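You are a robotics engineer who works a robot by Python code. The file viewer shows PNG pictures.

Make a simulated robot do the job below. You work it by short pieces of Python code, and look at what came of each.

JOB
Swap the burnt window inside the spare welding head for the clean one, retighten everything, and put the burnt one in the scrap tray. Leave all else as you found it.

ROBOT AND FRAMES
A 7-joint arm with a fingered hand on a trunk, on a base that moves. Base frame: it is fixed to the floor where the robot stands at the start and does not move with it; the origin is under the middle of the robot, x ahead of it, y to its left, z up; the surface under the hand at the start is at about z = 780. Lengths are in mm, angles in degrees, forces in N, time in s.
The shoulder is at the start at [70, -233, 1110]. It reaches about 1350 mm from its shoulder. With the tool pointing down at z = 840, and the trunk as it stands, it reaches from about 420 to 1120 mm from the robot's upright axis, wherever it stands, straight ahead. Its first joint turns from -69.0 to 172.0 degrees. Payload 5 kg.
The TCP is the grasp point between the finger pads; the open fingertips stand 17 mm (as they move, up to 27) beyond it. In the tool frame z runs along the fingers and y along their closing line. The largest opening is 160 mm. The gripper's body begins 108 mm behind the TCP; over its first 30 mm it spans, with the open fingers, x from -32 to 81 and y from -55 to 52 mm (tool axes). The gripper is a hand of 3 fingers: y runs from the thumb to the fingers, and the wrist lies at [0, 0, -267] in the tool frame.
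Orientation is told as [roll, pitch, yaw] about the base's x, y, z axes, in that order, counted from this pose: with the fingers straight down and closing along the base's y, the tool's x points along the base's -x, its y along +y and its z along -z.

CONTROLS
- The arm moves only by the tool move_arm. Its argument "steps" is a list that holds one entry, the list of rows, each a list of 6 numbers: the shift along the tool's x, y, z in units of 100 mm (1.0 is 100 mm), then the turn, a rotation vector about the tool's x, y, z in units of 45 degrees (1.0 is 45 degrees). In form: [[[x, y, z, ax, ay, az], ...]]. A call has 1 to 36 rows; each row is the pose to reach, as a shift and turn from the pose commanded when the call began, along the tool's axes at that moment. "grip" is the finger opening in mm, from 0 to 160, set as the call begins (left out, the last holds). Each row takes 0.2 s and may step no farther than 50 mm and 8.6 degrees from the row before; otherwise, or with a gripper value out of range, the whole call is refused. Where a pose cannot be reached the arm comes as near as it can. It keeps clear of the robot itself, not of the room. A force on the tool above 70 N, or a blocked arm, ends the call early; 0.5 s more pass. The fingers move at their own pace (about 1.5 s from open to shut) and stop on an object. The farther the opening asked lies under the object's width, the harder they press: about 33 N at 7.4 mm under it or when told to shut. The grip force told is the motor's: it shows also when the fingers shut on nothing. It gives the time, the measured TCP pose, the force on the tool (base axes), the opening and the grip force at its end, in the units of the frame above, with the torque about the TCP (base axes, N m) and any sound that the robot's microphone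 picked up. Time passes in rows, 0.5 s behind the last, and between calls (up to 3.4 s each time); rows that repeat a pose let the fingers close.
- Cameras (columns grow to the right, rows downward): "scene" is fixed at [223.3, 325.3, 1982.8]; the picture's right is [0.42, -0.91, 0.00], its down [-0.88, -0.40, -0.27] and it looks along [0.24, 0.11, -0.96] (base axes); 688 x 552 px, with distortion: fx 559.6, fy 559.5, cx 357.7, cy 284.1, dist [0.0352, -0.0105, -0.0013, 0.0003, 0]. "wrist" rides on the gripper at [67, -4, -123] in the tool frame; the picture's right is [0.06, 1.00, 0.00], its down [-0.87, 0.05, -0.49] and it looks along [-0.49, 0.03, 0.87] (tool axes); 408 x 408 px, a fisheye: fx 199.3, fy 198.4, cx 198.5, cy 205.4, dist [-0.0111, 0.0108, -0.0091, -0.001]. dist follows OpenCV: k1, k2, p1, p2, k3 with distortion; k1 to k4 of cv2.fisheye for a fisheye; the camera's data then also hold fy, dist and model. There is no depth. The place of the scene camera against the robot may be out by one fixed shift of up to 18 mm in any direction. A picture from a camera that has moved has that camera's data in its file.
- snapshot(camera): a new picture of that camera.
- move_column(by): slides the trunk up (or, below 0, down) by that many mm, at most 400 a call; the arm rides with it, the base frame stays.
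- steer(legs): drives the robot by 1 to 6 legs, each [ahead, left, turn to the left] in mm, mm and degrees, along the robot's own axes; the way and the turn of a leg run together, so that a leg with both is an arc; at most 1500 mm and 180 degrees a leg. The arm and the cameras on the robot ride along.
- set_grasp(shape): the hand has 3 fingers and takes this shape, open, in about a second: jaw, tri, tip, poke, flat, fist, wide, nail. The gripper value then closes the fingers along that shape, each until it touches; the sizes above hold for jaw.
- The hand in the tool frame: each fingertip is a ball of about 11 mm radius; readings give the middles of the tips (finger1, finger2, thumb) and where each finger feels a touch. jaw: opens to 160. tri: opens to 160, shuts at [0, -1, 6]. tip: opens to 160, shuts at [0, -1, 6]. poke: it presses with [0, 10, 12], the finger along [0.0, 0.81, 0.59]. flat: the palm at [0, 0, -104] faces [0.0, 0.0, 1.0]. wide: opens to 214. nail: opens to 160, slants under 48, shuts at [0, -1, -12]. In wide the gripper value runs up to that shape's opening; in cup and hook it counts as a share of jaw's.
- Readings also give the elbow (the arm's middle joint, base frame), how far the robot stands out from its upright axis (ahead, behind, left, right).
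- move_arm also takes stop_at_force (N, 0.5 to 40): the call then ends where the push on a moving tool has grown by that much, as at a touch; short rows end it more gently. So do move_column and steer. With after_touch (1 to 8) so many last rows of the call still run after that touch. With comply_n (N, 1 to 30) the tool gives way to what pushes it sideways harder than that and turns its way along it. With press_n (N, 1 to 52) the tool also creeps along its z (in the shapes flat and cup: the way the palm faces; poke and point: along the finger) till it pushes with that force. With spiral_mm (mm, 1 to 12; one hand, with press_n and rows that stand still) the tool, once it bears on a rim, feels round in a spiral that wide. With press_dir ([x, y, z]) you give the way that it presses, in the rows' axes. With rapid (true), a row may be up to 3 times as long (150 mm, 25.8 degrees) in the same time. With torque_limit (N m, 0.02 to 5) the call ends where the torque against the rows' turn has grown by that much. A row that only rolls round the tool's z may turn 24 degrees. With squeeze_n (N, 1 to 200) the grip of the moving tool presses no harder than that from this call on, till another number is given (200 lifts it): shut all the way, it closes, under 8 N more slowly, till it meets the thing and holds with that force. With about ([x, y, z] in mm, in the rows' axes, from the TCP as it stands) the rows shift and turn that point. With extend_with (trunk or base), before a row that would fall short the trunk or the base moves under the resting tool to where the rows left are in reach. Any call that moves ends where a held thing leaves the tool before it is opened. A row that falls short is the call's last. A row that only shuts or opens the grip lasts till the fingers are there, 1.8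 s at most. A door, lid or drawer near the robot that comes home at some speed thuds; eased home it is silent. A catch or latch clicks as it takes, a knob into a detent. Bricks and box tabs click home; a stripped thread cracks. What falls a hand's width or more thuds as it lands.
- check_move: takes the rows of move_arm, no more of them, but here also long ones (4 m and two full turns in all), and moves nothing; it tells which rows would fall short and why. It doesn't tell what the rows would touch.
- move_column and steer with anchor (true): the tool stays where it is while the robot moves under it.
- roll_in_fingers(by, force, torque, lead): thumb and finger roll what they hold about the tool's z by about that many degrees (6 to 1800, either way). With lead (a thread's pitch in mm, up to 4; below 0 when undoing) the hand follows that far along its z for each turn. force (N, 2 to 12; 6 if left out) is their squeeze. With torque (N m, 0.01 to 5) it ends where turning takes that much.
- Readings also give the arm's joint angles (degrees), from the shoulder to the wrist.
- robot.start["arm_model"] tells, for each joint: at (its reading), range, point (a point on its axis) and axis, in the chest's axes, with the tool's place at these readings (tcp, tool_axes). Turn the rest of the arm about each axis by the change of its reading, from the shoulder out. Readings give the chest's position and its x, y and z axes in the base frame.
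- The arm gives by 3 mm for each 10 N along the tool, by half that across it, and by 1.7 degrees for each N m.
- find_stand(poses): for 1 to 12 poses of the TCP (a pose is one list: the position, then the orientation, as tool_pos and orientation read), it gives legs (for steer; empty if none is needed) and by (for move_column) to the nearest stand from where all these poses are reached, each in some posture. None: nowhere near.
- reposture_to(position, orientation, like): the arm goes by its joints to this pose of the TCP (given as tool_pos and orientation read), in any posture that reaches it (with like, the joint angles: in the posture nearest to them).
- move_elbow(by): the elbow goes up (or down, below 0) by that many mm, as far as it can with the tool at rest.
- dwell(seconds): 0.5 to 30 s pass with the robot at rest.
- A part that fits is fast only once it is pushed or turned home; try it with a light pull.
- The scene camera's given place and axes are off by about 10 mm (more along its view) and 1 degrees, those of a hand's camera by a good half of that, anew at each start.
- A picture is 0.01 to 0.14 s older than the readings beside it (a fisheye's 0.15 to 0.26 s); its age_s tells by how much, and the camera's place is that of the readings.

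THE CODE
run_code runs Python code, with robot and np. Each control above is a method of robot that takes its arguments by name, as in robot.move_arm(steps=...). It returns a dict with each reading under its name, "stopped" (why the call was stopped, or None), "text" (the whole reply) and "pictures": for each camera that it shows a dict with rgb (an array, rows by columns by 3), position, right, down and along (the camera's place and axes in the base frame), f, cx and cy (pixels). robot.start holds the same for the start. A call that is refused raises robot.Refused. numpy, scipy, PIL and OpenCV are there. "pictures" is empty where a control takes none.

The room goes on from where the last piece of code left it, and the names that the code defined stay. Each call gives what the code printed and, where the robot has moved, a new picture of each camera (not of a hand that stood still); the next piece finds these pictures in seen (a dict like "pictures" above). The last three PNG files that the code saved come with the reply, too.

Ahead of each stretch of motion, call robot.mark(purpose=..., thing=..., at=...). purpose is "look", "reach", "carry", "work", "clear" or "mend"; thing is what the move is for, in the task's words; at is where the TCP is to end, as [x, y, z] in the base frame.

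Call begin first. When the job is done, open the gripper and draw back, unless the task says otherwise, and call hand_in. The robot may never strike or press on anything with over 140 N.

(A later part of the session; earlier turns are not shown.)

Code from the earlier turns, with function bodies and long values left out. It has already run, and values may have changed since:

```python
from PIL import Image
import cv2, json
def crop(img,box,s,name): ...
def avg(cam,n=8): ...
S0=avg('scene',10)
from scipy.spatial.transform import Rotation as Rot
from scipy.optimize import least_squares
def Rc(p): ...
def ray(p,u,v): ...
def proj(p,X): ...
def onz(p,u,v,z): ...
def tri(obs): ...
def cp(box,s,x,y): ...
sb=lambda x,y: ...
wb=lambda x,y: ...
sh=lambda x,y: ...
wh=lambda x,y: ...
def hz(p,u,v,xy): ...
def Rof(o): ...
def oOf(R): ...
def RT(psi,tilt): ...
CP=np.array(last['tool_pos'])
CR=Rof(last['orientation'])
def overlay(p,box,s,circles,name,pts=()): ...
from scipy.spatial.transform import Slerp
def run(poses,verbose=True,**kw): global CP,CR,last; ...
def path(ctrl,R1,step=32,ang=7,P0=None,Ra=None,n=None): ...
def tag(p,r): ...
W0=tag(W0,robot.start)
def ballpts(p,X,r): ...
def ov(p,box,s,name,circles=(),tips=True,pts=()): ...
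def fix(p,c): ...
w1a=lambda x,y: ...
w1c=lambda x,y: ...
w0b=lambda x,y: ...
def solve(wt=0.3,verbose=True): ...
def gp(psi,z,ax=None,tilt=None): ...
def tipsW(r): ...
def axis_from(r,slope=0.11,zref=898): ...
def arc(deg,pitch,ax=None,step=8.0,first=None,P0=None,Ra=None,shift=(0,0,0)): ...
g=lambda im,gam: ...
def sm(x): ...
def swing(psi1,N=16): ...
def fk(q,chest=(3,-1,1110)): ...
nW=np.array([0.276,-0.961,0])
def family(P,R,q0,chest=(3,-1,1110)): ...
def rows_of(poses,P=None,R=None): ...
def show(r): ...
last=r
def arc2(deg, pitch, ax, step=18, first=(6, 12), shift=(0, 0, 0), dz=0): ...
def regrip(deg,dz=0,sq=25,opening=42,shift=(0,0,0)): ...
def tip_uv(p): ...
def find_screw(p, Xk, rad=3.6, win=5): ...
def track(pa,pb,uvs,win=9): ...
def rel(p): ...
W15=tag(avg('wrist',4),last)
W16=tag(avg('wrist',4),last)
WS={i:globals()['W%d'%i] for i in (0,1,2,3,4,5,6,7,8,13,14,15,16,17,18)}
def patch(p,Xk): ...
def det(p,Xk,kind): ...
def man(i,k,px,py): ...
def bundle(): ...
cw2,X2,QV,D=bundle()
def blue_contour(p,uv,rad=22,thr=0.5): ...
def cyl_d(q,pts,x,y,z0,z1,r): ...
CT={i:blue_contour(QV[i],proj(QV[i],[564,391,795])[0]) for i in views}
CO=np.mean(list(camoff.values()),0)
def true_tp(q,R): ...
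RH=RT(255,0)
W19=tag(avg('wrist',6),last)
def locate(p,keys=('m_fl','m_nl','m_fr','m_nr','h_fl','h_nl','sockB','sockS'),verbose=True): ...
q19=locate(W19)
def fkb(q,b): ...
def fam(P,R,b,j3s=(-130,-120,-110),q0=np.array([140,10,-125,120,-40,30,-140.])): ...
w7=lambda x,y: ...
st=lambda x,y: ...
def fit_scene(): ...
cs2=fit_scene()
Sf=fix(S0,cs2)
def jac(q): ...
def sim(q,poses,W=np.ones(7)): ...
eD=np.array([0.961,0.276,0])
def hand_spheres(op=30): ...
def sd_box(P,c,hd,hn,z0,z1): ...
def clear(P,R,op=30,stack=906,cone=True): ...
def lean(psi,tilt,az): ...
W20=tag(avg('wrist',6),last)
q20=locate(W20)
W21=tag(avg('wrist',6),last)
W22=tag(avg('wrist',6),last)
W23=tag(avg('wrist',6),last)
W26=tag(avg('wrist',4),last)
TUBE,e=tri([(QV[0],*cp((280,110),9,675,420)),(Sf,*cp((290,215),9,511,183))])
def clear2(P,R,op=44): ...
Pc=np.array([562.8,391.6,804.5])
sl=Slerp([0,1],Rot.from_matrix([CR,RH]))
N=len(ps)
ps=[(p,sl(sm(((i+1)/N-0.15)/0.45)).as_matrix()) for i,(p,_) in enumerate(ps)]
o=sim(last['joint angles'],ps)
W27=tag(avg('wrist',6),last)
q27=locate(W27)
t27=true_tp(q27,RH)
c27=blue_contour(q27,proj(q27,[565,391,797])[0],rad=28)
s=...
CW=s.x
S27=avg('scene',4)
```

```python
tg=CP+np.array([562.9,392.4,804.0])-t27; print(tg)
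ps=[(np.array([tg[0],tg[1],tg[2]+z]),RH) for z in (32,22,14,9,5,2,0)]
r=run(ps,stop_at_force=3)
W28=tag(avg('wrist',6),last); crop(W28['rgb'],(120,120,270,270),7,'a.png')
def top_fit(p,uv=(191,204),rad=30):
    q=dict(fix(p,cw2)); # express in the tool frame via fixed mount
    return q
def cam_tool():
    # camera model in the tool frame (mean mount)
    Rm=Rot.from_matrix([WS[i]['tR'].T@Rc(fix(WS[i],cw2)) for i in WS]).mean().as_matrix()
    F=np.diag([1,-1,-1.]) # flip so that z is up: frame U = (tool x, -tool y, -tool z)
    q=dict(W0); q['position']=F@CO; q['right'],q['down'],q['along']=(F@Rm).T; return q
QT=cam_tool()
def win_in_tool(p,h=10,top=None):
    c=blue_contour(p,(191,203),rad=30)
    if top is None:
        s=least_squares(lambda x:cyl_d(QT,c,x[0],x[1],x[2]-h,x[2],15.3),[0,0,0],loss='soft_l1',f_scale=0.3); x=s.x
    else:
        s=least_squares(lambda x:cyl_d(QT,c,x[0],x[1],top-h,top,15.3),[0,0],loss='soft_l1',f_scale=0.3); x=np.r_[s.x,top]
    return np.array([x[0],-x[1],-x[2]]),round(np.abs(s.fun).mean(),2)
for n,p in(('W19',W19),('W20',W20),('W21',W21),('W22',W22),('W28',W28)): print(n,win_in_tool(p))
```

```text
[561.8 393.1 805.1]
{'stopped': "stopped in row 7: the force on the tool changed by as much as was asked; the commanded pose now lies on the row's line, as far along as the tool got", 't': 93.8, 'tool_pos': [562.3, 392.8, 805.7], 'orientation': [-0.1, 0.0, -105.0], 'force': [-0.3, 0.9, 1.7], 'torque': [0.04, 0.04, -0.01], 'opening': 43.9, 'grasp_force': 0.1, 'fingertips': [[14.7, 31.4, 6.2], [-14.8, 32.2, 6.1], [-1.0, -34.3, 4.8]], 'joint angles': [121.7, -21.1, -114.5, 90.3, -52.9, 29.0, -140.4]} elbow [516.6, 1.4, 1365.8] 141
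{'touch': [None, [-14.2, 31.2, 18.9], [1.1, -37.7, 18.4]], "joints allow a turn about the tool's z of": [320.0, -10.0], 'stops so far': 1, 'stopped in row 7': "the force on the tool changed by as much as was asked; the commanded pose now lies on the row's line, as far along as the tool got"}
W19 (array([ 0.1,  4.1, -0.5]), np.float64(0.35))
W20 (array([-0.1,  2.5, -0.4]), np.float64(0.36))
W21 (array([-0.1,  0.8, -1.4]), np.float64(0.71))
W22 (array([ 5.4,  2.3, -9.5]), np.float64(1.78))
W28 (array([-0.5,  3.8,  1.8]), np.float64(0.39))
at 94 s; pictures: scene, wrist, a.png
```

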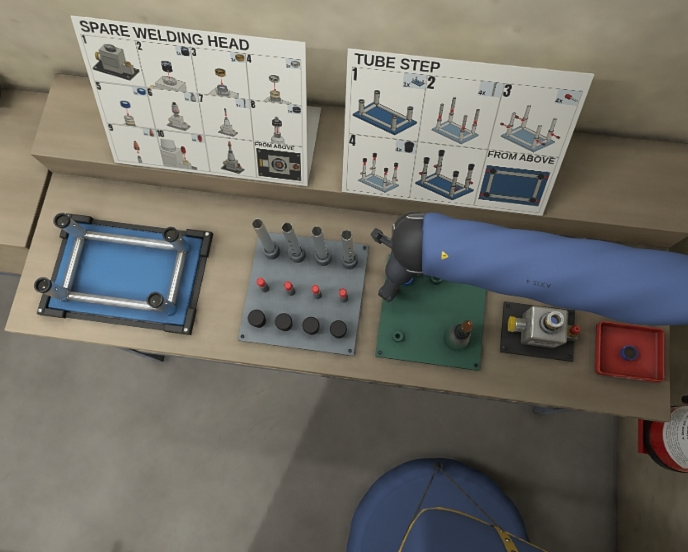

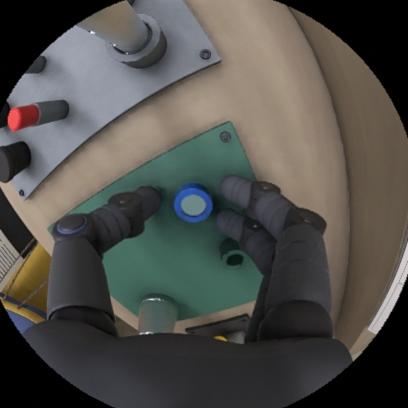

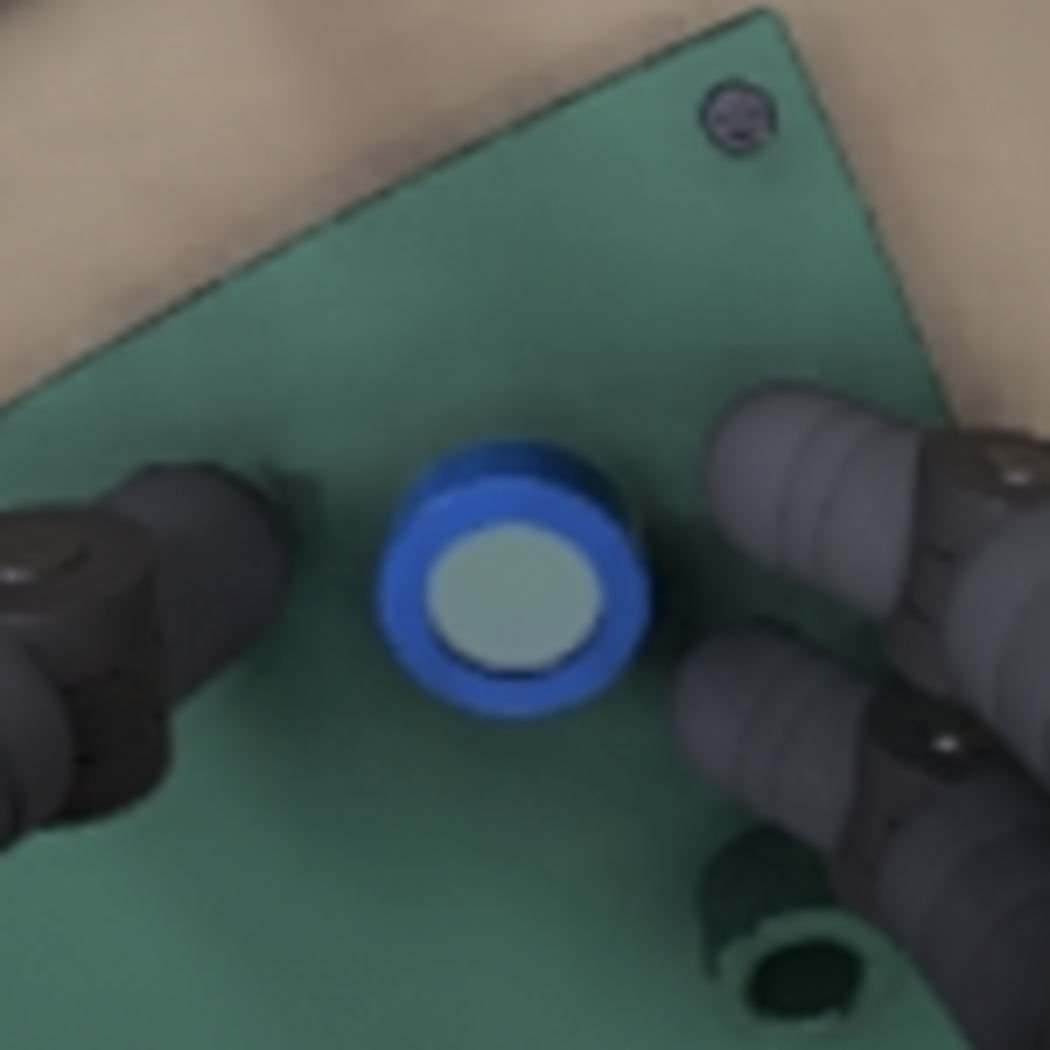

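```python
P_c=CP+1.2*CR[:,1]+[0,0,0.6]
run([(P_c,CR)],verbose=False,grip=36)
r=run([(CP,CR)]*4,grip=0,squeeze_n=9)
W29=tag(avg('wrist',6),last); crop(W29['rgb'],(120,120,270,270),7,'a.png'); print(win_in_tool(W29))
if r['grasp_force']>2.5 and r['opening']>15:
    robot.mark(purpose='carry',thing='clean window',at=[571,92.5,921])
    r=run([(P_c+[0,0,z],CR) for z in (2,6,13,24,38)])
    W30=tag(avg('wrist',6),last); crop(W30['rgb'],(120,120,270,270),7,'b.png'); print(win_in_tool(W30))
```

```text
{'stopped': None, 't': 96.9, 'tool_pos': [563.2, 392.0, 807.5], 'orientation': [0.0, 0.0, -105.0], 'force': [-0.2, 0.0, -0.2], 'torque': [0.03, 0.0, 0.01], 'opening': 16.7, 'grasp_force': 9.7, 'fingertips': [[14.7, 3.9, 4.3], [-15.1, 24.2, 5.7], [-0.2, -21.0, 4.3]], 'joint angles': [121.8, -20.9, -114.5, 90.4, -52.9, 29.1, -140.4]} elbow [510.9, -3.4, 1365.4] 144
{'mean force': [-0.22, 0.1, 0.26], 'touch': [[5.0, 1.8, 4.7], [-14.8, 15.9, 6.2], [-3.5, -12.1, 4.8]], "joints allow a turn about the tool's z of": [320.0, -10.0], 'stops so far': 1}
(array([-12.8,   2.5,  10.4]), np.float64(1.41))
{'stopped': None, 't': 98.4, 'tool_pos': [563.2, 393.1, 846.5], 'orientation': [0.0, 0.0, -105.0], 'force': [-0.2, -0.2, -0.2], 'torque': [-0.01, 0.02, 0.01], 'opening': 15.3, 'grasp_force': 9.2, 'fingertips': [[15.2, 2.4, 5.4], [-15.1, 24.2, 5.7], [-0.2, -21.0, 4.3]], 'joint angles': [124.4, -20.1, -112.7, 90.3, -54.0, 31.7, -140.8]} elbow [503.6, -6.5, 1385.7] 145
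{'touch': [[5.0, 0.9, 3.9], [-14.1, 16.9, 5.5], [-3.8, -12.0, 3.8]], "joints allow a turn about the tool's z of": [320.0, -10.0], 'stops so far': 1}
(array([-18.9,   2.8,  19.1]), np.float64(1.33))
at 98 s; pictures: scene, wrist, a.png, b.png
```

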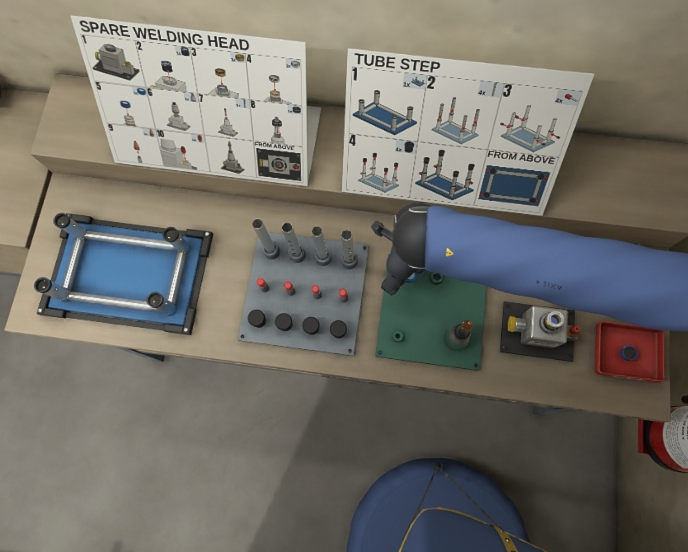

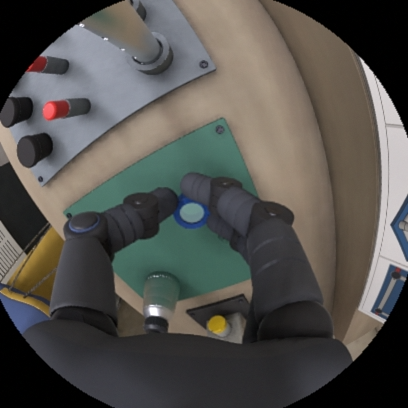

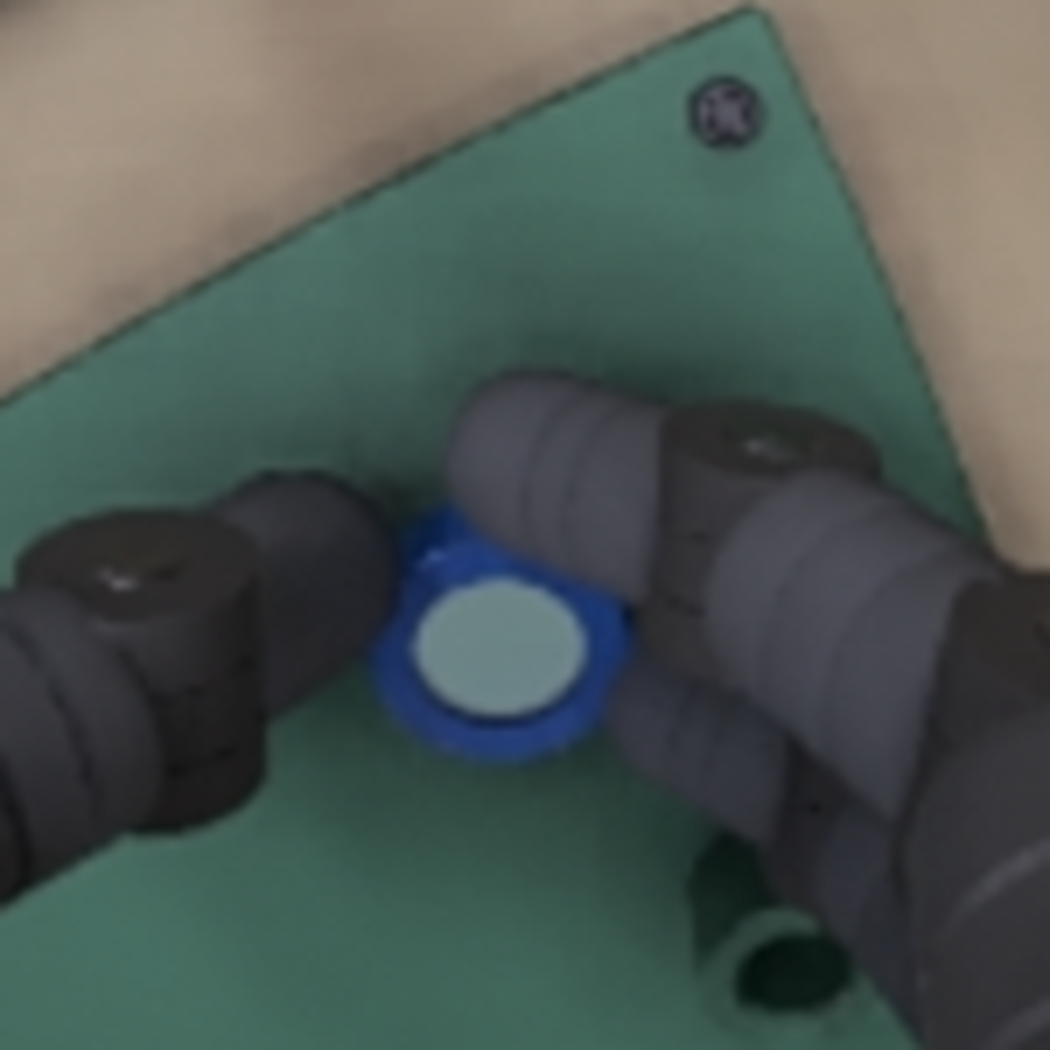

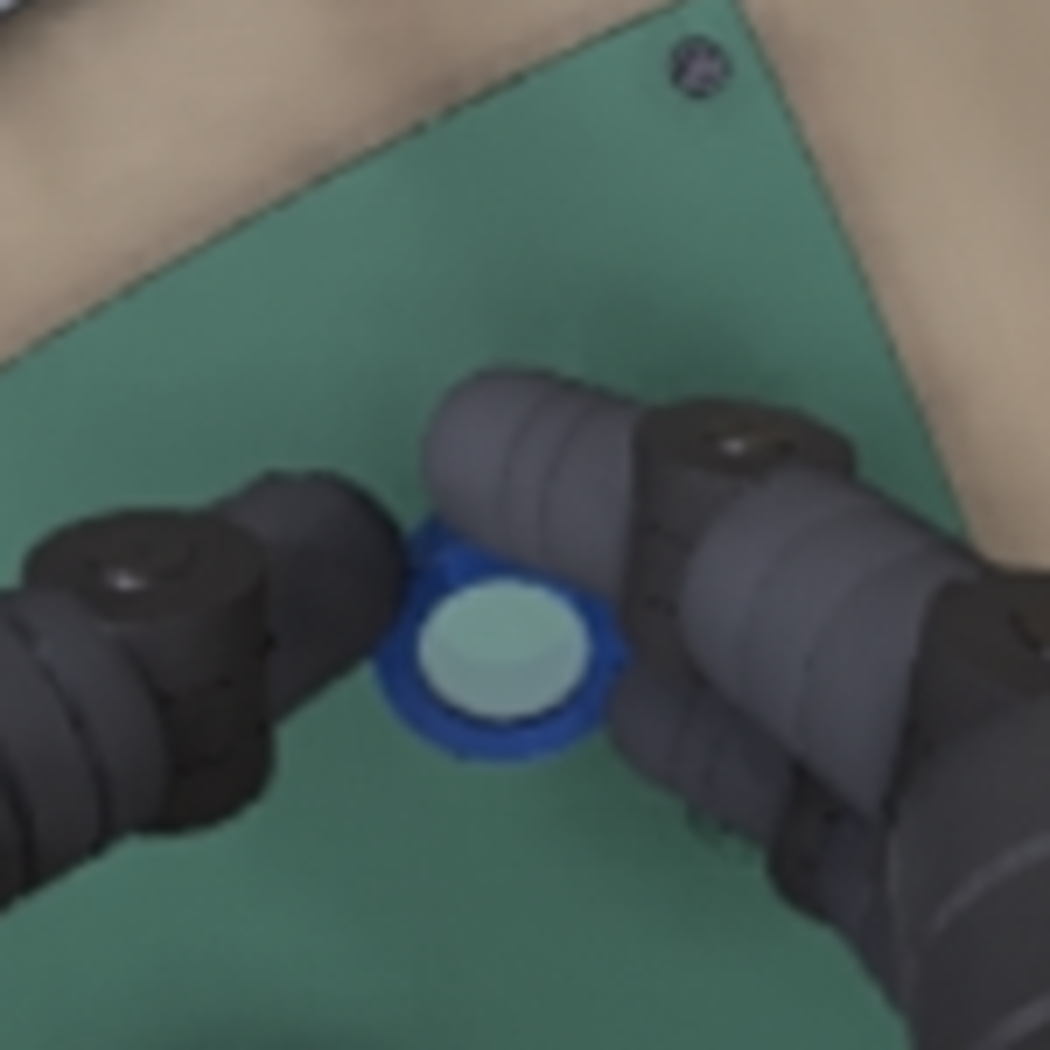

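```python
from scipy.ndimage import map_coordinates, gaussian_filter1d
def edge_pts(p,q,c,r,chan,sign,angs,w=2.5):
    # sub-pixel edge along radial lines of a level circle (centre c, radius r) seen by camera q
    img=chan(p['rgb'].astype(float)); out=[]; t=np.arange(-w,w+.01,0.1)
    for a in np.radians(angs):
        P=np.array(c)+np.outer(r+t,[np.cos(a),np.sin(a),0]); uv=proj(q,P)
        v=map_coordinates(img,[uv[:,1],uv[:,0]],order=3); g=sign*gaussian_filter1d(v,3,order=1); i=np.argmax(g)
        if 2<i<len(t)-3: out.append(uv[i])
    return np.array(out)
def circ_res(q,uv,x,y,z,r):
    P=np.array([onz(q,u,v,z) for u,v in uv]); return np.hypot(P[:,0]-x,P[:,1]-y)-r
def fit_circle(p,q,c,r,chan,sign,angs,w=2.5,fixr=False):
    c=np.array(c,float)
    for it in range(3):
        uv=edge_pts(p,q,c,r,chan,sign,angs,w if it==0 else min(w,1.6))
        s=least_squares(lambda x:np.r_[circ_res(q,uv,x[0],x[1],c[2],x[2]),(x[2]-r)*(30 if fixr else 0)],[c[0],c[1],r],loss='soft_l1',f_scale=0.2); c[:2]=s.x[:2]; r=s.x[2]
    return c,r,uv,np.abs(s.fun).mean()
Gch=lambda a:a[...,1]; ALL=np.arange(0,360,8)
np.set_printoptions(precision=2,suppress=True)
# glass of the clean window: multi-view
obs=[]
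q28=locate(W28,keys=('m_fl','h_fl','m_nl')); q29=locate(W29,keys=('m_fl','h_fl','m_nl'))
for nm,p,q in (('15',W15,QV[15]),('16',W16,QV[16]),('0',W0,QV[0]),('27',W27,q27),('28',W28,q28)):
    c,r,uv,e=fit_circle(p,q,[564.8,391,802],9.3,Gch,-1,ALL); print(nm,c,round(r,2),round(e,2)); obs.append((q,uv))
s=least_squares(lambda x:np.concatenate([circ_res(q,uv,*x) for q,uv in obs]),[565,391,802,9.3],loss='soft_l1',f_scale=0.3); print('glass',s.x)
# in the tool frame, for several assumed heights
for nm,p,c0 in (('28',W28,[-0.5,-3.8]),('29',W29,[-9,-2.5]),('30',W30,[-9,-2.5])):
    for z in (-2,-4):
        c,r,uv,e=fit_circle(p,QT,[c0[0]+0.55*(z+2),c0[1],z],9.3,Gch,-1,ALL); print(nm,'tool',c*[1,-1,-1],round(r,2),round(e,2))
print(true_tp(q27,RH),true_tp(q28,RH),true_tp(q29,RH))
```

```text
locate ['m_fl', 'h_fl'] [0.04, 0.12] [0.73, 0.52, -0.01, -0.03, 0.06, -0.03]
locate ['m_fl', 'h_fl', 'm_nl'] [0.07, 0.15, 0.13] [-0.99, -0.76, -0.4, 0.05, -0.04, -0.08]
15 [564.07 390.38 802.  ] 9.24 0.32
16 [564.04 390.22 802.  ] 9.19 0.25
0 [561.92 388.1  802.  ] 10.25 0.36
27 [565.09 391.73 802.  ] 9.34 0.14
28 [565.09 392.15 802.  ] 9.26 0.15
glass [564.65 390.88 799.66   9.42]
28 tool [0.32 3.94 2.  ] 9.09 0.16
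28 tool [-0.78  3.96  4.  ] 9.22 0.16
29 tool [-6.21  2.72  2.  ] 8.98 0.2
29 tool [-7.4   2.71  4.  ] 9.12 0.2
30 tool [-6.37  3.21  2.  ] 9.09 0.22
30 tool [-7.57  3.21  4.  ] 9.22 0.22
[564.1  390.63 844.91] [561.77 394.15 806.31] [563.14 393.57 807.93]
at 98 s; pictures: none, as the robot has not moved
```

```python
q22=locate(W22); q23=locate(W23,keys=('m_nr','h_fl','h_nl','h_nr','h_fr'))
print(true_tp(q22,RH))
Lch=lambda a:a.mean(2)
c,r,uv23,e=fit_circle(W23,q23,[573,91.3,905.5],15,Lch,-1,ALL); print('23 outer',c,r,e)
c,r,uv23i,e=fit_circle(W23,q23,c,12.3,Lch,1,ALL,w=1.5); print('23 inner',c,r,e)
ov(q23,(55,10,175,130),9,'a.png',[(*c,r),(*c,15),(573,91.3,876,22),(573,91.3,876,15)],tips=False)
ov(q22,(160,140,230,210),14,'b.png',[(*c,r),(*c,15),(573,91.3,876,22)],tips=False)
S27f=fix(S27,cs2); ov(S27f,(530,300,580,345),20,'c.png',[(*c,r),(*c,15),(573,91.3,876,22)],tips=False)
```

```text
locate ['m_fr', 'm_nr', 'h_fl', 'h_nl'] [0.17, 0.23, 0.28, 0.14] [-1.09, -0.62, 1.65, -0.0, -0.03, -0.05]
locate ['h_nl', 'h_nr', 'h_fr'] [2.52, 1.07, 1.5] [-0.58, -2.76, 0.04, 0.02, -0.01, 0.01]
[570.7   91.76 949.23]
23 outer [573.2   92.85 905.5 ] 15.120263887497597 0.19482907557823284
23 inner [572.59  93.54 905.5 ] 11.945968504452436 0.4336480971370907
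at 98 s; pictures: a.png, b.png, c.png
```

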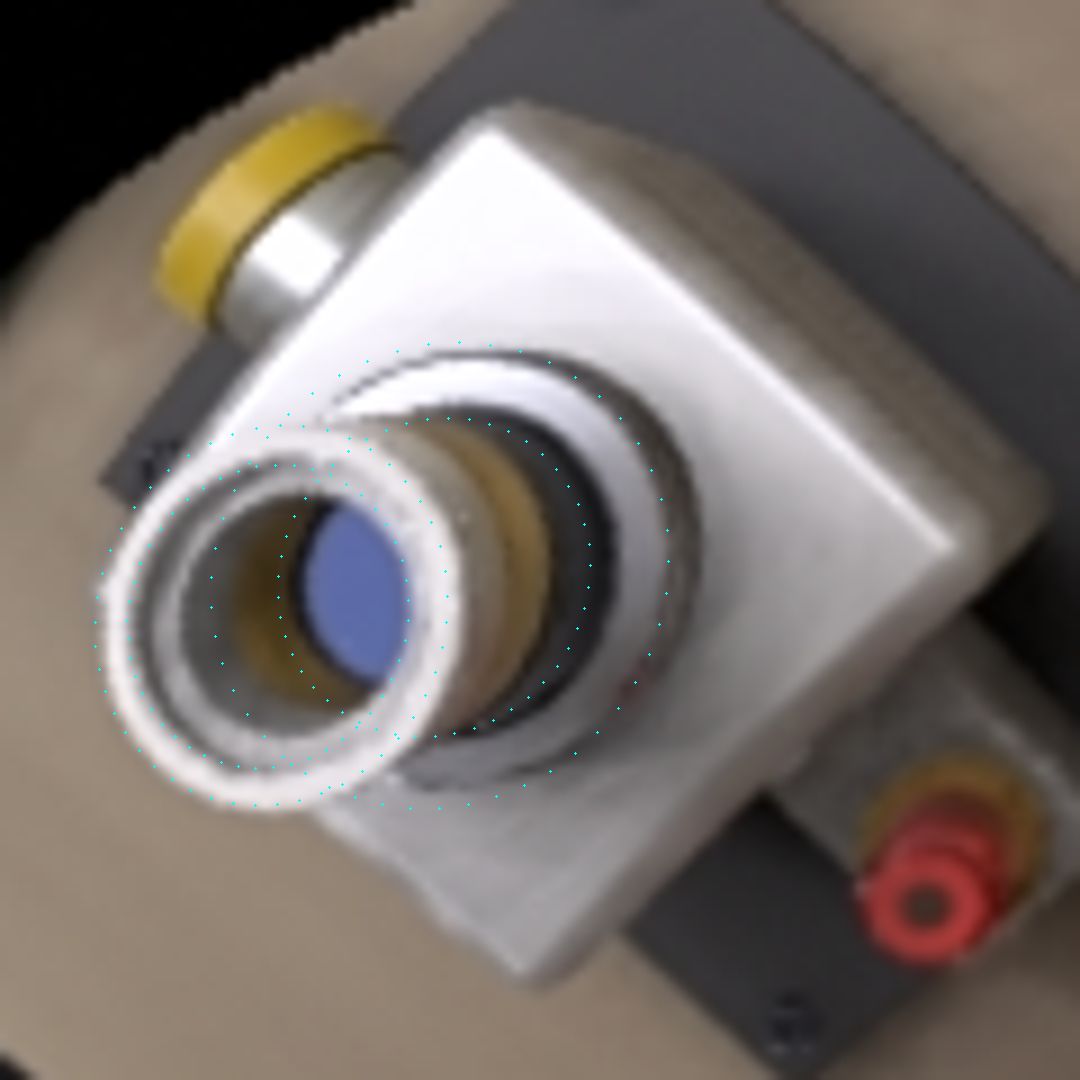

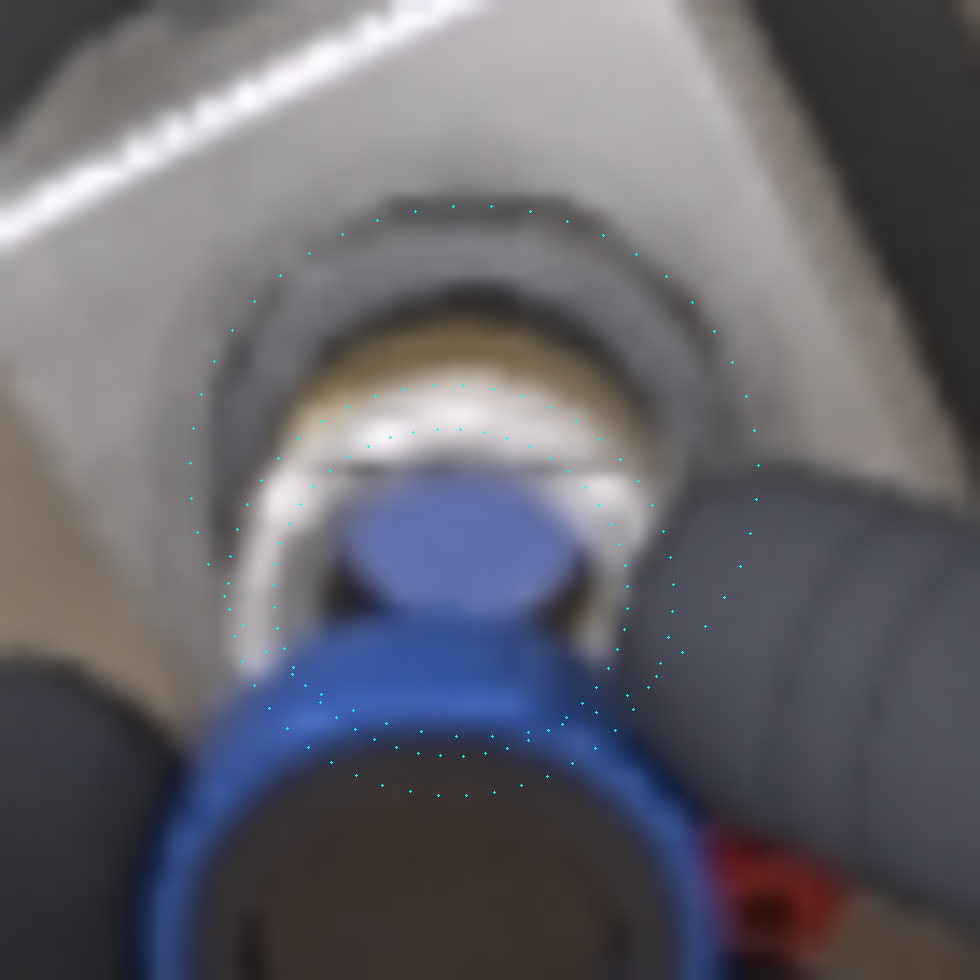

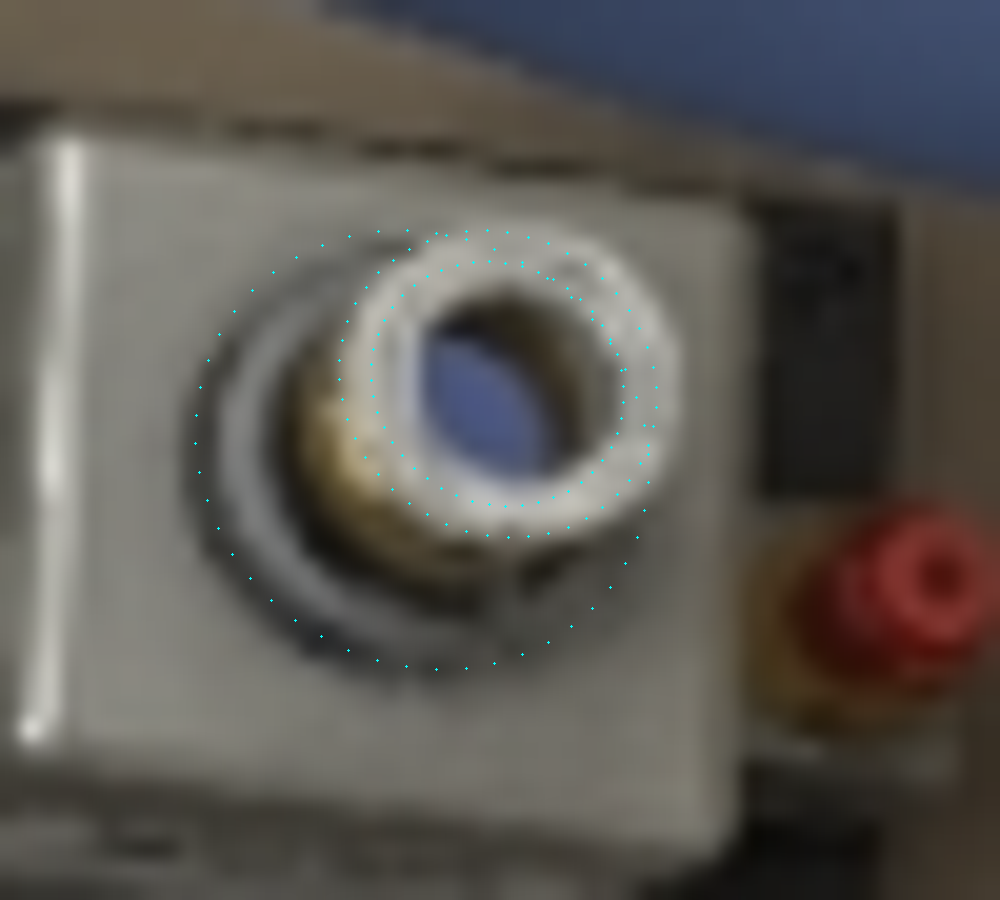

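```python
q30=locate(W30,keys=('m_fl','h_fl','h_nl','m_nl')); t30=true_tp(q30,RH); print(t30,CP)
wt=np.array([-8.8,3.2,0]); SP=np.array([572.9,91.6,0]); Th=SP-RH@wt; print(Th)
b=np.array([1.2,0.5,0.])
H=np.array([Th[0],Th[1],936])-b
ps=path([[563,391,950],[615,300,985],[605,170,1000],[H[0],H[1],990],H],RH,step=32)
o=sim(last['joint angles'],ps)
print([(round(fk(q)[2]@nW),min(clear2(p,R,30).values())) for (p,R),q in zip(ps,o)], o[-1])
robot.mark(purpose='carry',thing='clean window',at=[Th[0],Th[1],923])
r=run(ps+[ps[-1]])
W31=tag(avg('wrist',8),last); q31=locate(W31); t31=true_tp(q31,RH); print(t31)
c,rr,uv,e=fit_circle(W31,QT,[-8.8,-3.2,-6.4],9.3,Gch,-1,ALL); print('glass in tool',c*[1,-1,-1],rr,e)
ov(q31,(140,140,250,250),9,'a.png',[(572.9,91.6,906,15),(573,91.3,876,22)],tips=False)
```

```text
locate ['m_fl', 'h_fl', 'h_nl', 'm_nl'] [0.02, 0.36, 0.14, 0.28] [0.36, -0.64, -0.14, 0.01, 0.06, 0.08]
[562.01 393.06 846.37] [563.46 392.49 844.3 ]
[572.09 100.93   0.  ]
[(148, 42), (154, 54), (163, 53), (176, 52), (193, 52), (215, 53), (240, 54), (267, 46), (295, 44), (322, 42), (347, 51), (369, 64), (387, 56), (400, 48), (409, 39), (414, 30), (416, 21), (416, 13)] [ 132.61    9.46 -115.09  117.87  -54.98   29.46 -146.75]
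{'stopped': None, 't': 103.2, 'tool_pos': [568.7, 101.6, 937.7], 'orientation': [0.0, 0.0, -105.0], 'force': [-0.5, 0.9, 0.6], 'torque': [-0.02, 0.0, -0.01], 'opening': 16.2, 'grasp_force': 9.4, 'fingertips': [[14.2, 1.8, 4.4], [-15.1, 24.2, 5.7], [-0.2, -21.0, 4.3]], 'joint angles': [132.9, 9.5, -114.0, 118.4, -55.6, 29.7, -146.0]} elbow [488.5, -291.3, 1479.5] 415
{'touch': [[5.7, 0.8, 4.3], [-14.7, 15.7, 5.9], [-4.0, -12.6, 3.7]], "joints allow a turn about the tool's z of": [320.0, -30.0], 'stops so far': 1}
locate ['m_fr', 'm_nr', 'h_fl'] [0.04, 0.04, 0.05] [0.37, 0.87, 0.44, -0.08, 0.03, 0.01]
[568.69 101.99 938.21]
glass in tool [-9.16  2.83  6.4 ] 9.309491096931776 0.27008066962496874
at 103 s; pictures: scene, wrist, a.png
```

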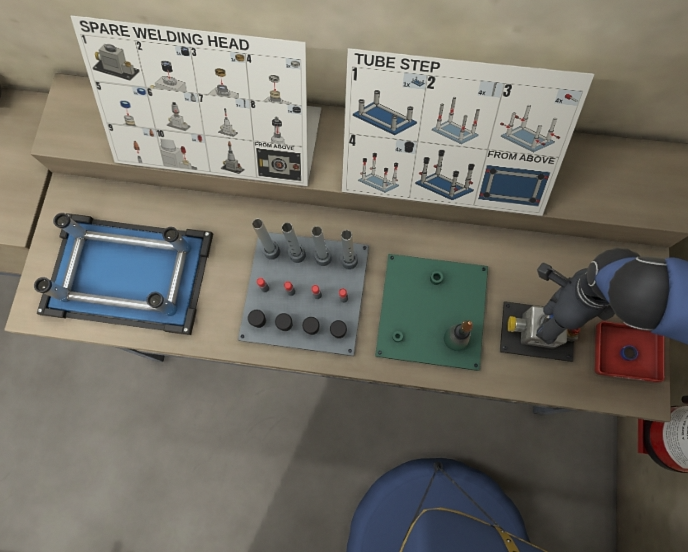

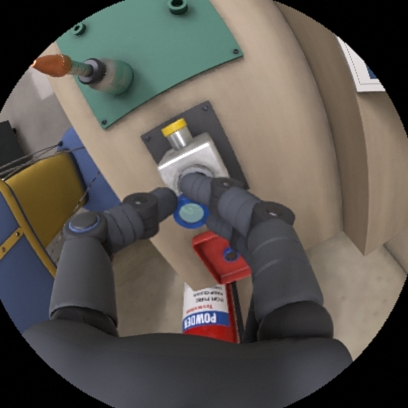

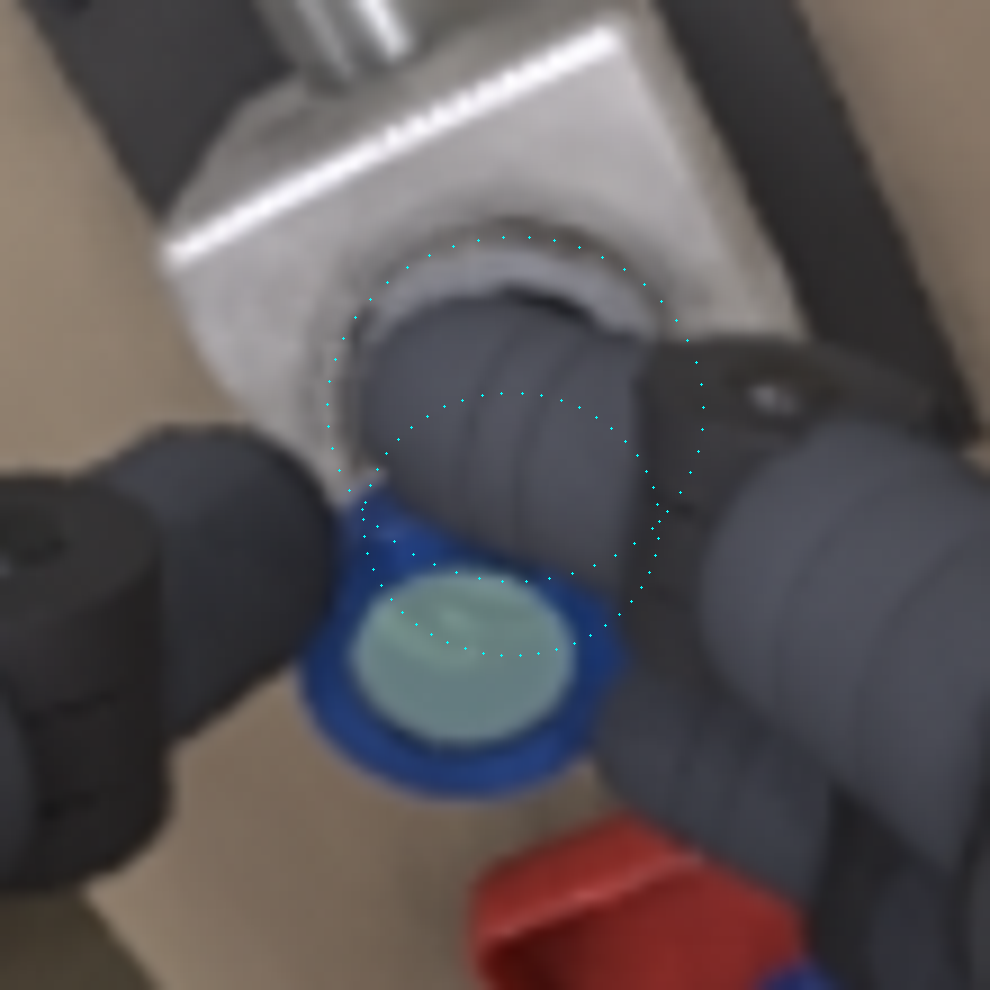

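```python
wt=np.array([-9.1,2.9,0]); Th=SP-RH@wt
tg=CP+np.array([Th[0],Th[1],929.5])-t31
r=run(path([tg],RH,step=4)+[(tg,RH)])
W32=tag(avg('wrist',8),last); q32=locate(W32); t32=true_tp(q32,RH); print(t32,Th)
c,rr,uv,e=fit_circle(W32,QT,[-8.8,-3.2,-6.4],9.3,Gch,-1,ALL); print('glass in tool',c*[1,-1,-1],rr,e)
# cross-check against the view with the burnt window seated, by dense features on the box and plate
def rel_pose(pa,qa,pb,qb,feats):
    P3=np.array([onz(qa,*proj(qa,f)[0],f[2]) for f in feats]); out=[]
    for Xk in P3:
        A_=patch(dict(qa,rgb=pa['rgb']),Xk).mean(2).astype(np.float32); B_=patch(dict(qb,rgb=pb['rgb']),Xk).mean(2).astype(np.float32)
        M=cv2.matchTemplate(B_,A_[20:77,20:77],cv2.TM_CCOEFF_NORMED);_,mx,_,l=cv2.minMaxLoc(M)
        out.append((np.array(l)-20)*0.25); print(Xk,out[-1],round(mx,2))
    return out
BX=[tri([(q20,*cp((120,120),7,220,325)),(q22,*cp((120,120),7,258,268)),(QV[18],*cp((130,110),8,348,462)),(QV[5],*cp((80,100),5,540,165))])[0],
    tri([(q20,*cp((120,120),7,595,132)),(q22,*cp((120,120),7,590,97)),(QV[18],*cp((130,110),8,672,302)),(QV[5],*cp((80,100),5,760,315))])[0]]
feats=BX+[X2['h_nl'],X2['h_fl'],X2['m_fr'],X2['m_nr']]
_=rel_pose(W20,q20,W32,q32,feats)
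ov(q32,(140,140,250,250),9,'a.png',[(572.9,91.6,906,15),(573,91.3,876,22)],tips=False)
```

```text
{'stopped': None, 't': 104.3, 'tool_pos': [574.7, 99.3, 929.6], 'orientation': [-0.1, 0.0, -105.0], 'force': [0.0, -0.7, -0.4], 'torque': [0.0, -0.01, 0.03], 'opening': 16.2, 'grasp_force': 9.3, 'fingertips': [[14.2, 1.8, 4.4], [-15.1, 24.2, 5.7], [-0.2, -21.0, 4.3]], 'joint angles': [132.2, 9.4, -114.7, 118.1, -55.5, 28.9, -146.5]} elbow [492.7, -291.6, 1473.7] 416
{'touch': [[4.8, 1.3, 3.6], [-13.9, 15.3, 6.5], [-4.0, -11.7, 4.3]], "joints allow a turn about the tool's z of": [320.0, -30.0], 'stops so far': 1}
locate ['m_fr', 'm_nr', 'h_nl'] [0.06, 0.32, 0.07] [-0.71, 0.74, -0.42, -0.03, -0.09, -0.02]
[574.43 100.44 929.6 ] [572.45 101.14   0.  ]
glass in tool [-9.16  2.85  6.4 ] 9.316913798180993 0.267741104374646
[534.64 114.66 862.45] [0.5 0. ] 0.99
[591.85 131.02 862.06] [ 0.75 -0.25] 0.99
[510.22 141.63 787.01] [0. 0.] 0.91
[598.59 167.46 786.87] [0.25 0.25] 0.77
[654.2  243.84 788.36] [-0.25 -0.25] 0.93
[450.57 184.82 788.36] [ 0.5  -0.25] 0.98
at 104 s; pictures: scene, wrist, a.png
```

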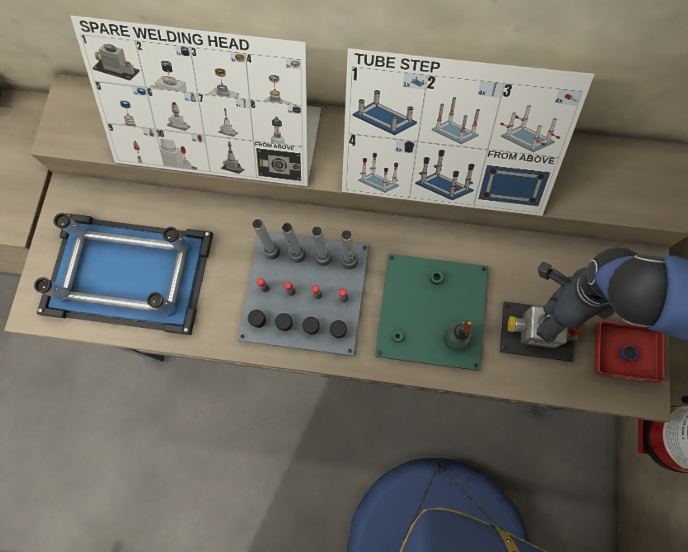

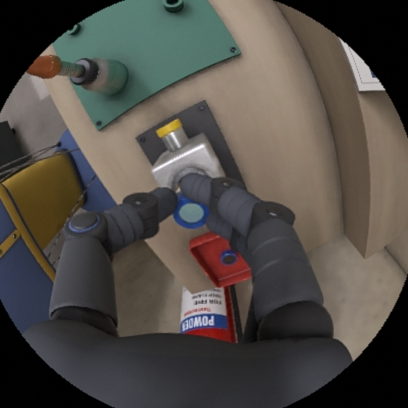

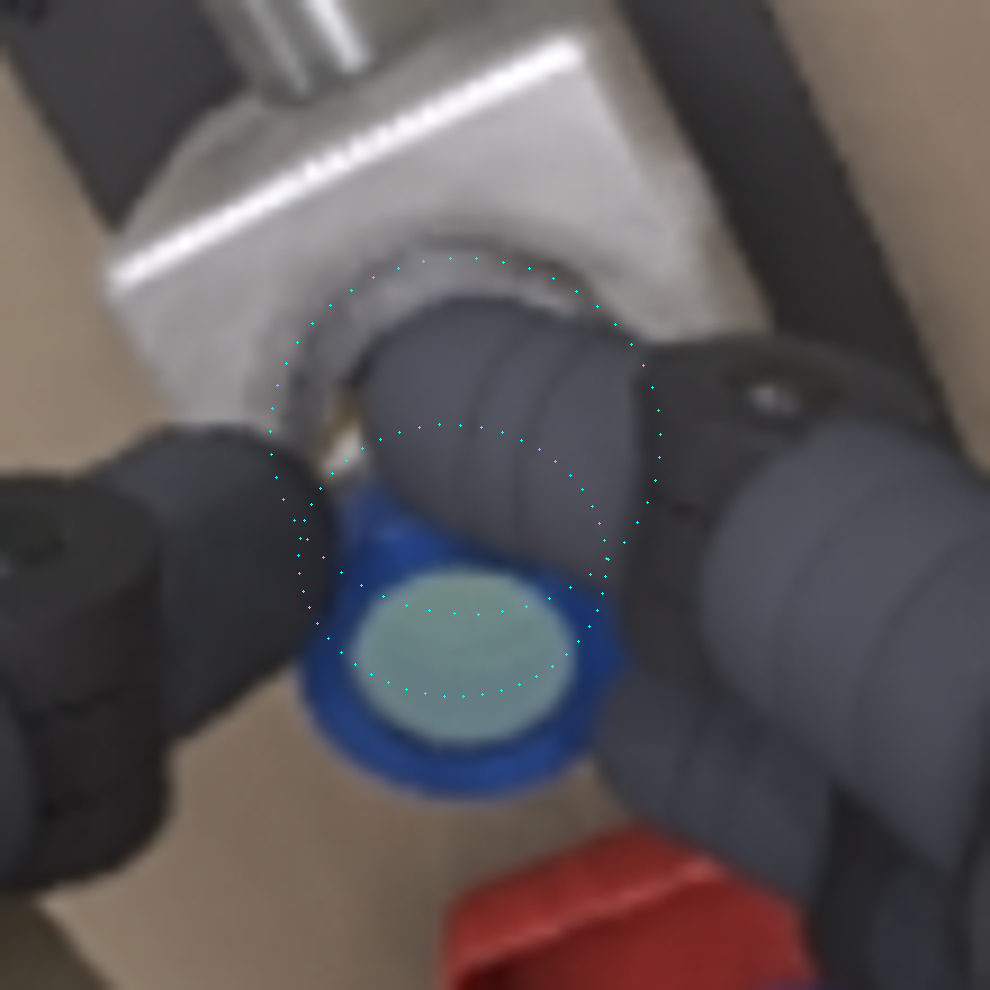

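```python
tg=CP+[-1.25,0.75,-1.8]
r=run([((CP+tg)/2,RH),(tg,RH)],verbose=False)
W33=tag(avg('wrist',8),last); q33=locate(W33); t33=true_tp(q33,RH); print(t33,Th)
d=rel_pose(W20,q20,W33,q33,feats); err=t33[:2]-np.mean(d[:2],0)-Th[:2]; print('err',err)
if np.abs(err).max()<1.0:
    P0_=CP.copy(); P0_[:2]-=0.7*err
    r=run([(P0_-[0,0,z],RH) for z in np.arange(0.8,8.1,0.8)],stop_at_force=1.5)
    W34=tag(avg('wrist',8),last); q34=locate(W34); t34=true_tp(q34,RH); print(t34)
    c,rr,uv,e=fit_circle(W34,QT,[-8.8,-3.2,-6.4],9.3,Gch,-1,ALL); print('glass in tool',c*[1,-1,-1],rr,e)
    ov(q34,(140,140,250,250),9,'a.png',[(572.9,91.6,917.5,15)],tips=False)
```

```text
locate ['m_fr', 'm_nr', 'h_fl', 'h_nl'] [0.1, 0.38, 0.16, 0.17] [1.33, 0.2, -0.63, 0.01, 0.04, 0.0]
[573.55 101.6  928.11] [572.45 101.14   0.  ]
[534.64 114.66 862.45] [0.75 0.75] 0.99
[591.85 131.02 862.06] [0.5 0.5] 0.99
[510.22 141.63 787.01] [0.25 0.  ] 0.94
[598.59 167.46 786.87] [0.   0.25] 0.73
[654.2  243.84 788.36] [-0.25  0.  ] 0.97
[450.57 184.82 788.36] [0.5  0.25] 0.99
err [ 0.47 -0.16]
{'stopped': "stopped in row 5: the force on the tool changed by as much as was asked; the commanded pose now lies on the row's line, as far along as the tool got", 't': 106.5, 'tool_pos': [572.1, 100.0, 926.3], 'orientation': [0.0, 0.0, -105.0], 'force': [0.3, -0.1, 0.8], 'torque': [-0.04, -0.02, 0.0], 'opening': 16.3, 'grasp_force': 9.0, 'fingertips': [[14.2, 1.8, 4.4], [-15.1, 24.2, 5.7], [-0.2, -21.0, 4.3]], 'joint angles': [131.9, 9.3, -114.6, 118.3, -55.4, 28.5, -146.2]} elbow [496.2, -288.9, 1472.8] 415
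{'touch': [[4.6, 1.3, 3.6], [-13.9, 16.5, 6.0], [-3.6, -11.9, 3.7]], "joints allow a turn about the tool's z of": [320.0, -30.0], 'stops so far': 1, 'stopped in row 5': "the force on the tool changed by as much as was asked; the commanded pose now lies on the row's line, as far along as the tool got"}
locate ['m_fr', 'm_nr', 'h_fl', 'h_nl'] [0.06, 0.17, 0.14, 0.2] [0.47, -0.04, 1.06, -0.02, 0.08, -0.03]
[572.49 101.54 925.92]
glass in tool [-9.41  2.75  6.4 ] 9.418644618366711 0.23801356039045932
at 106 s; pictures: scene, wrist, a.png
```

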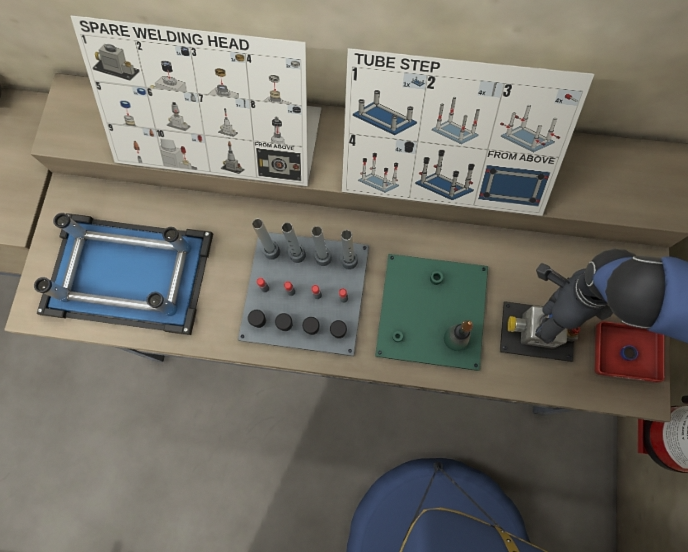

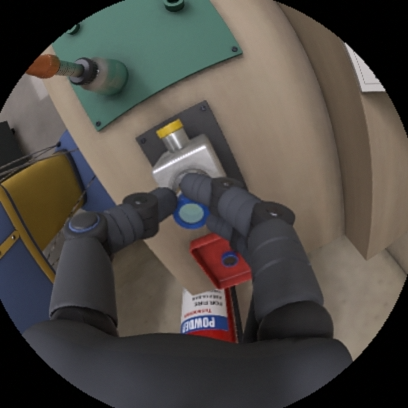

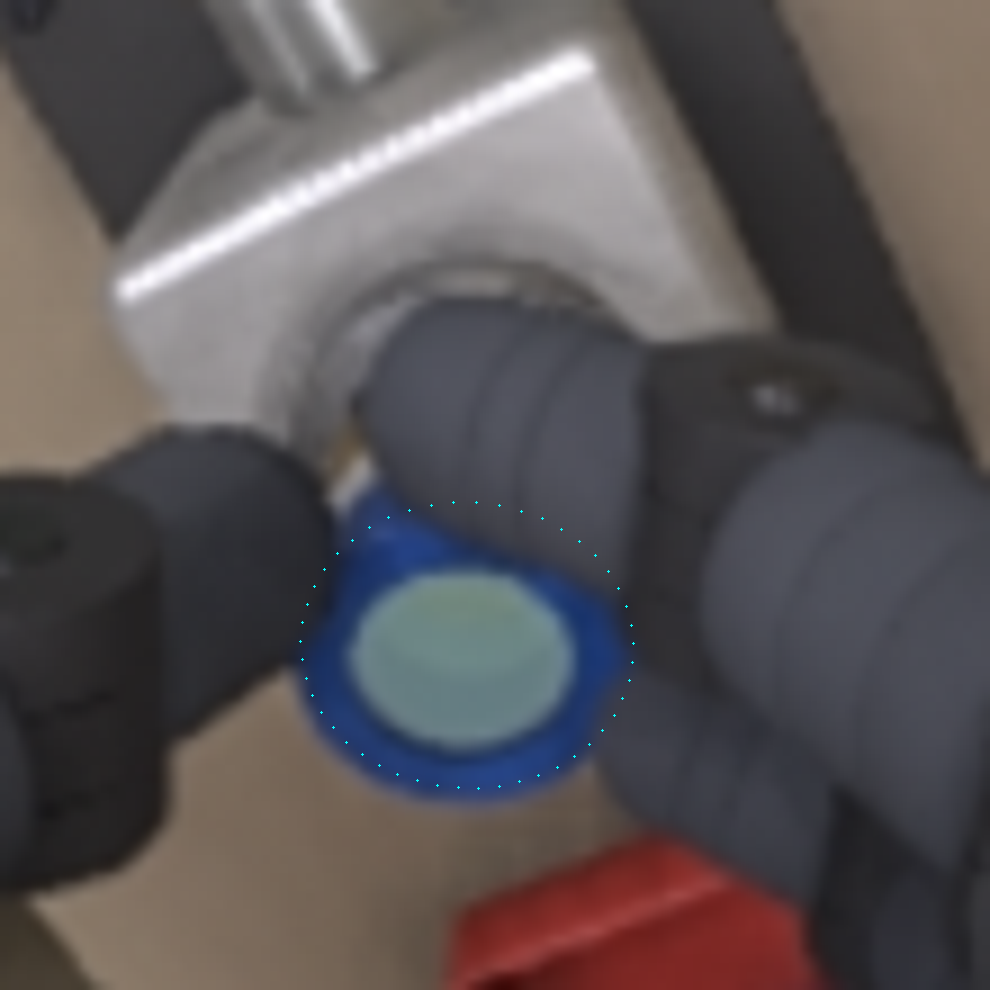

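```python
Bch=lambda a:(a[...,2]-a[...,0])
def topfit(p,q,z,angs,c0=(572.9,91.6)):
    c,r,uv,e=fit_circle(p,q,[*c0,z],15.3,Bch,-1,angs,w=2.0); return c,round(r,2),round(e,2),len(uv)
far=np.arange(255-100,255+60,5)
for z in(917.5,920.5):
    print(z)
    print(' 19',topfit(W19,q19,z,far)); print(' 20',topfit(W20,q20,z,far)); print(' 34',topfit(W34,q34,z,np.arange(255-85,255+45,5)))
d=rel_pose(W20,q20,W34,q34,feats)
def rect(p,q,z,c=(572.9,91.6)):
    g=np.arange(-26,26,0.08);gx,gy=np.meshgrid(g,g); ex=RH[:,1];ey=-RH[:,0]
    P=np.array([*c,z])+gx.reshape(-1,1)*ex+gy.reshape(-1,1)*ey
    uv=proj(q,P).astype(np.float32).reshape(*gx.shape,2); im=cv2.remap(p['rgb'],uv[...,0],uv[...,1],cv2.INTER_CUBIC); im=(255*(im/255.)**0.7).astype(np.uint8)
    for a in np.linspace(0,6.283,72): cv2.circle(im,(int(325+15/0.08*np.cos(a)),int(325+15/0.08*np.sin(a))),1,(255,255,0),-1)
    return im
Image.fromarray(np.vstack([np.hstack([rect(W20,q20,z),rect(W34,q34,z)]) for z in (906,918)])).save('a.png')
```

```text
917.5
 19 (array([572.96,  91.66, 917.5 ]), np.float64(15.53), np.float64(0.06), 32)
 20 (array([572.55,  91.23, 917.5 ]), np.float64(15.53), np.float64(0.07), 32)
 34 (array([572.08,  90.05, 917.5 ]), np.float64(14.93), np.float64(0.09), 26)
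920.5
 19 (array([573.4,  93.3, 920.5]), np.float64(15.19), np.float64(0.05), 32)
 20 (array([572.99,  92.84, 920.5 ]), np.float64(15.17), np.float64(0.06), 32)
 34 (array([572.54,  91.77, 920.5 ]), np.float64(14.58), np.float64(0.08), 26)
[534.64 114.66 862.45] [0.   0.25] 0.99
[591.85 131.02 862.06] [0.25 0.25] 0.99
[510.22 141.63 787.01] [0. 0.] 0.94
[598.59 167.46 786.87] [0.5 0. ] 0.81
[654.2  243.84 788.36] [0. 0.] 0.98
[450.57 184.82 788.36] [-0.25  0.25] 0.98
at 106 s; pictures: a.png
```

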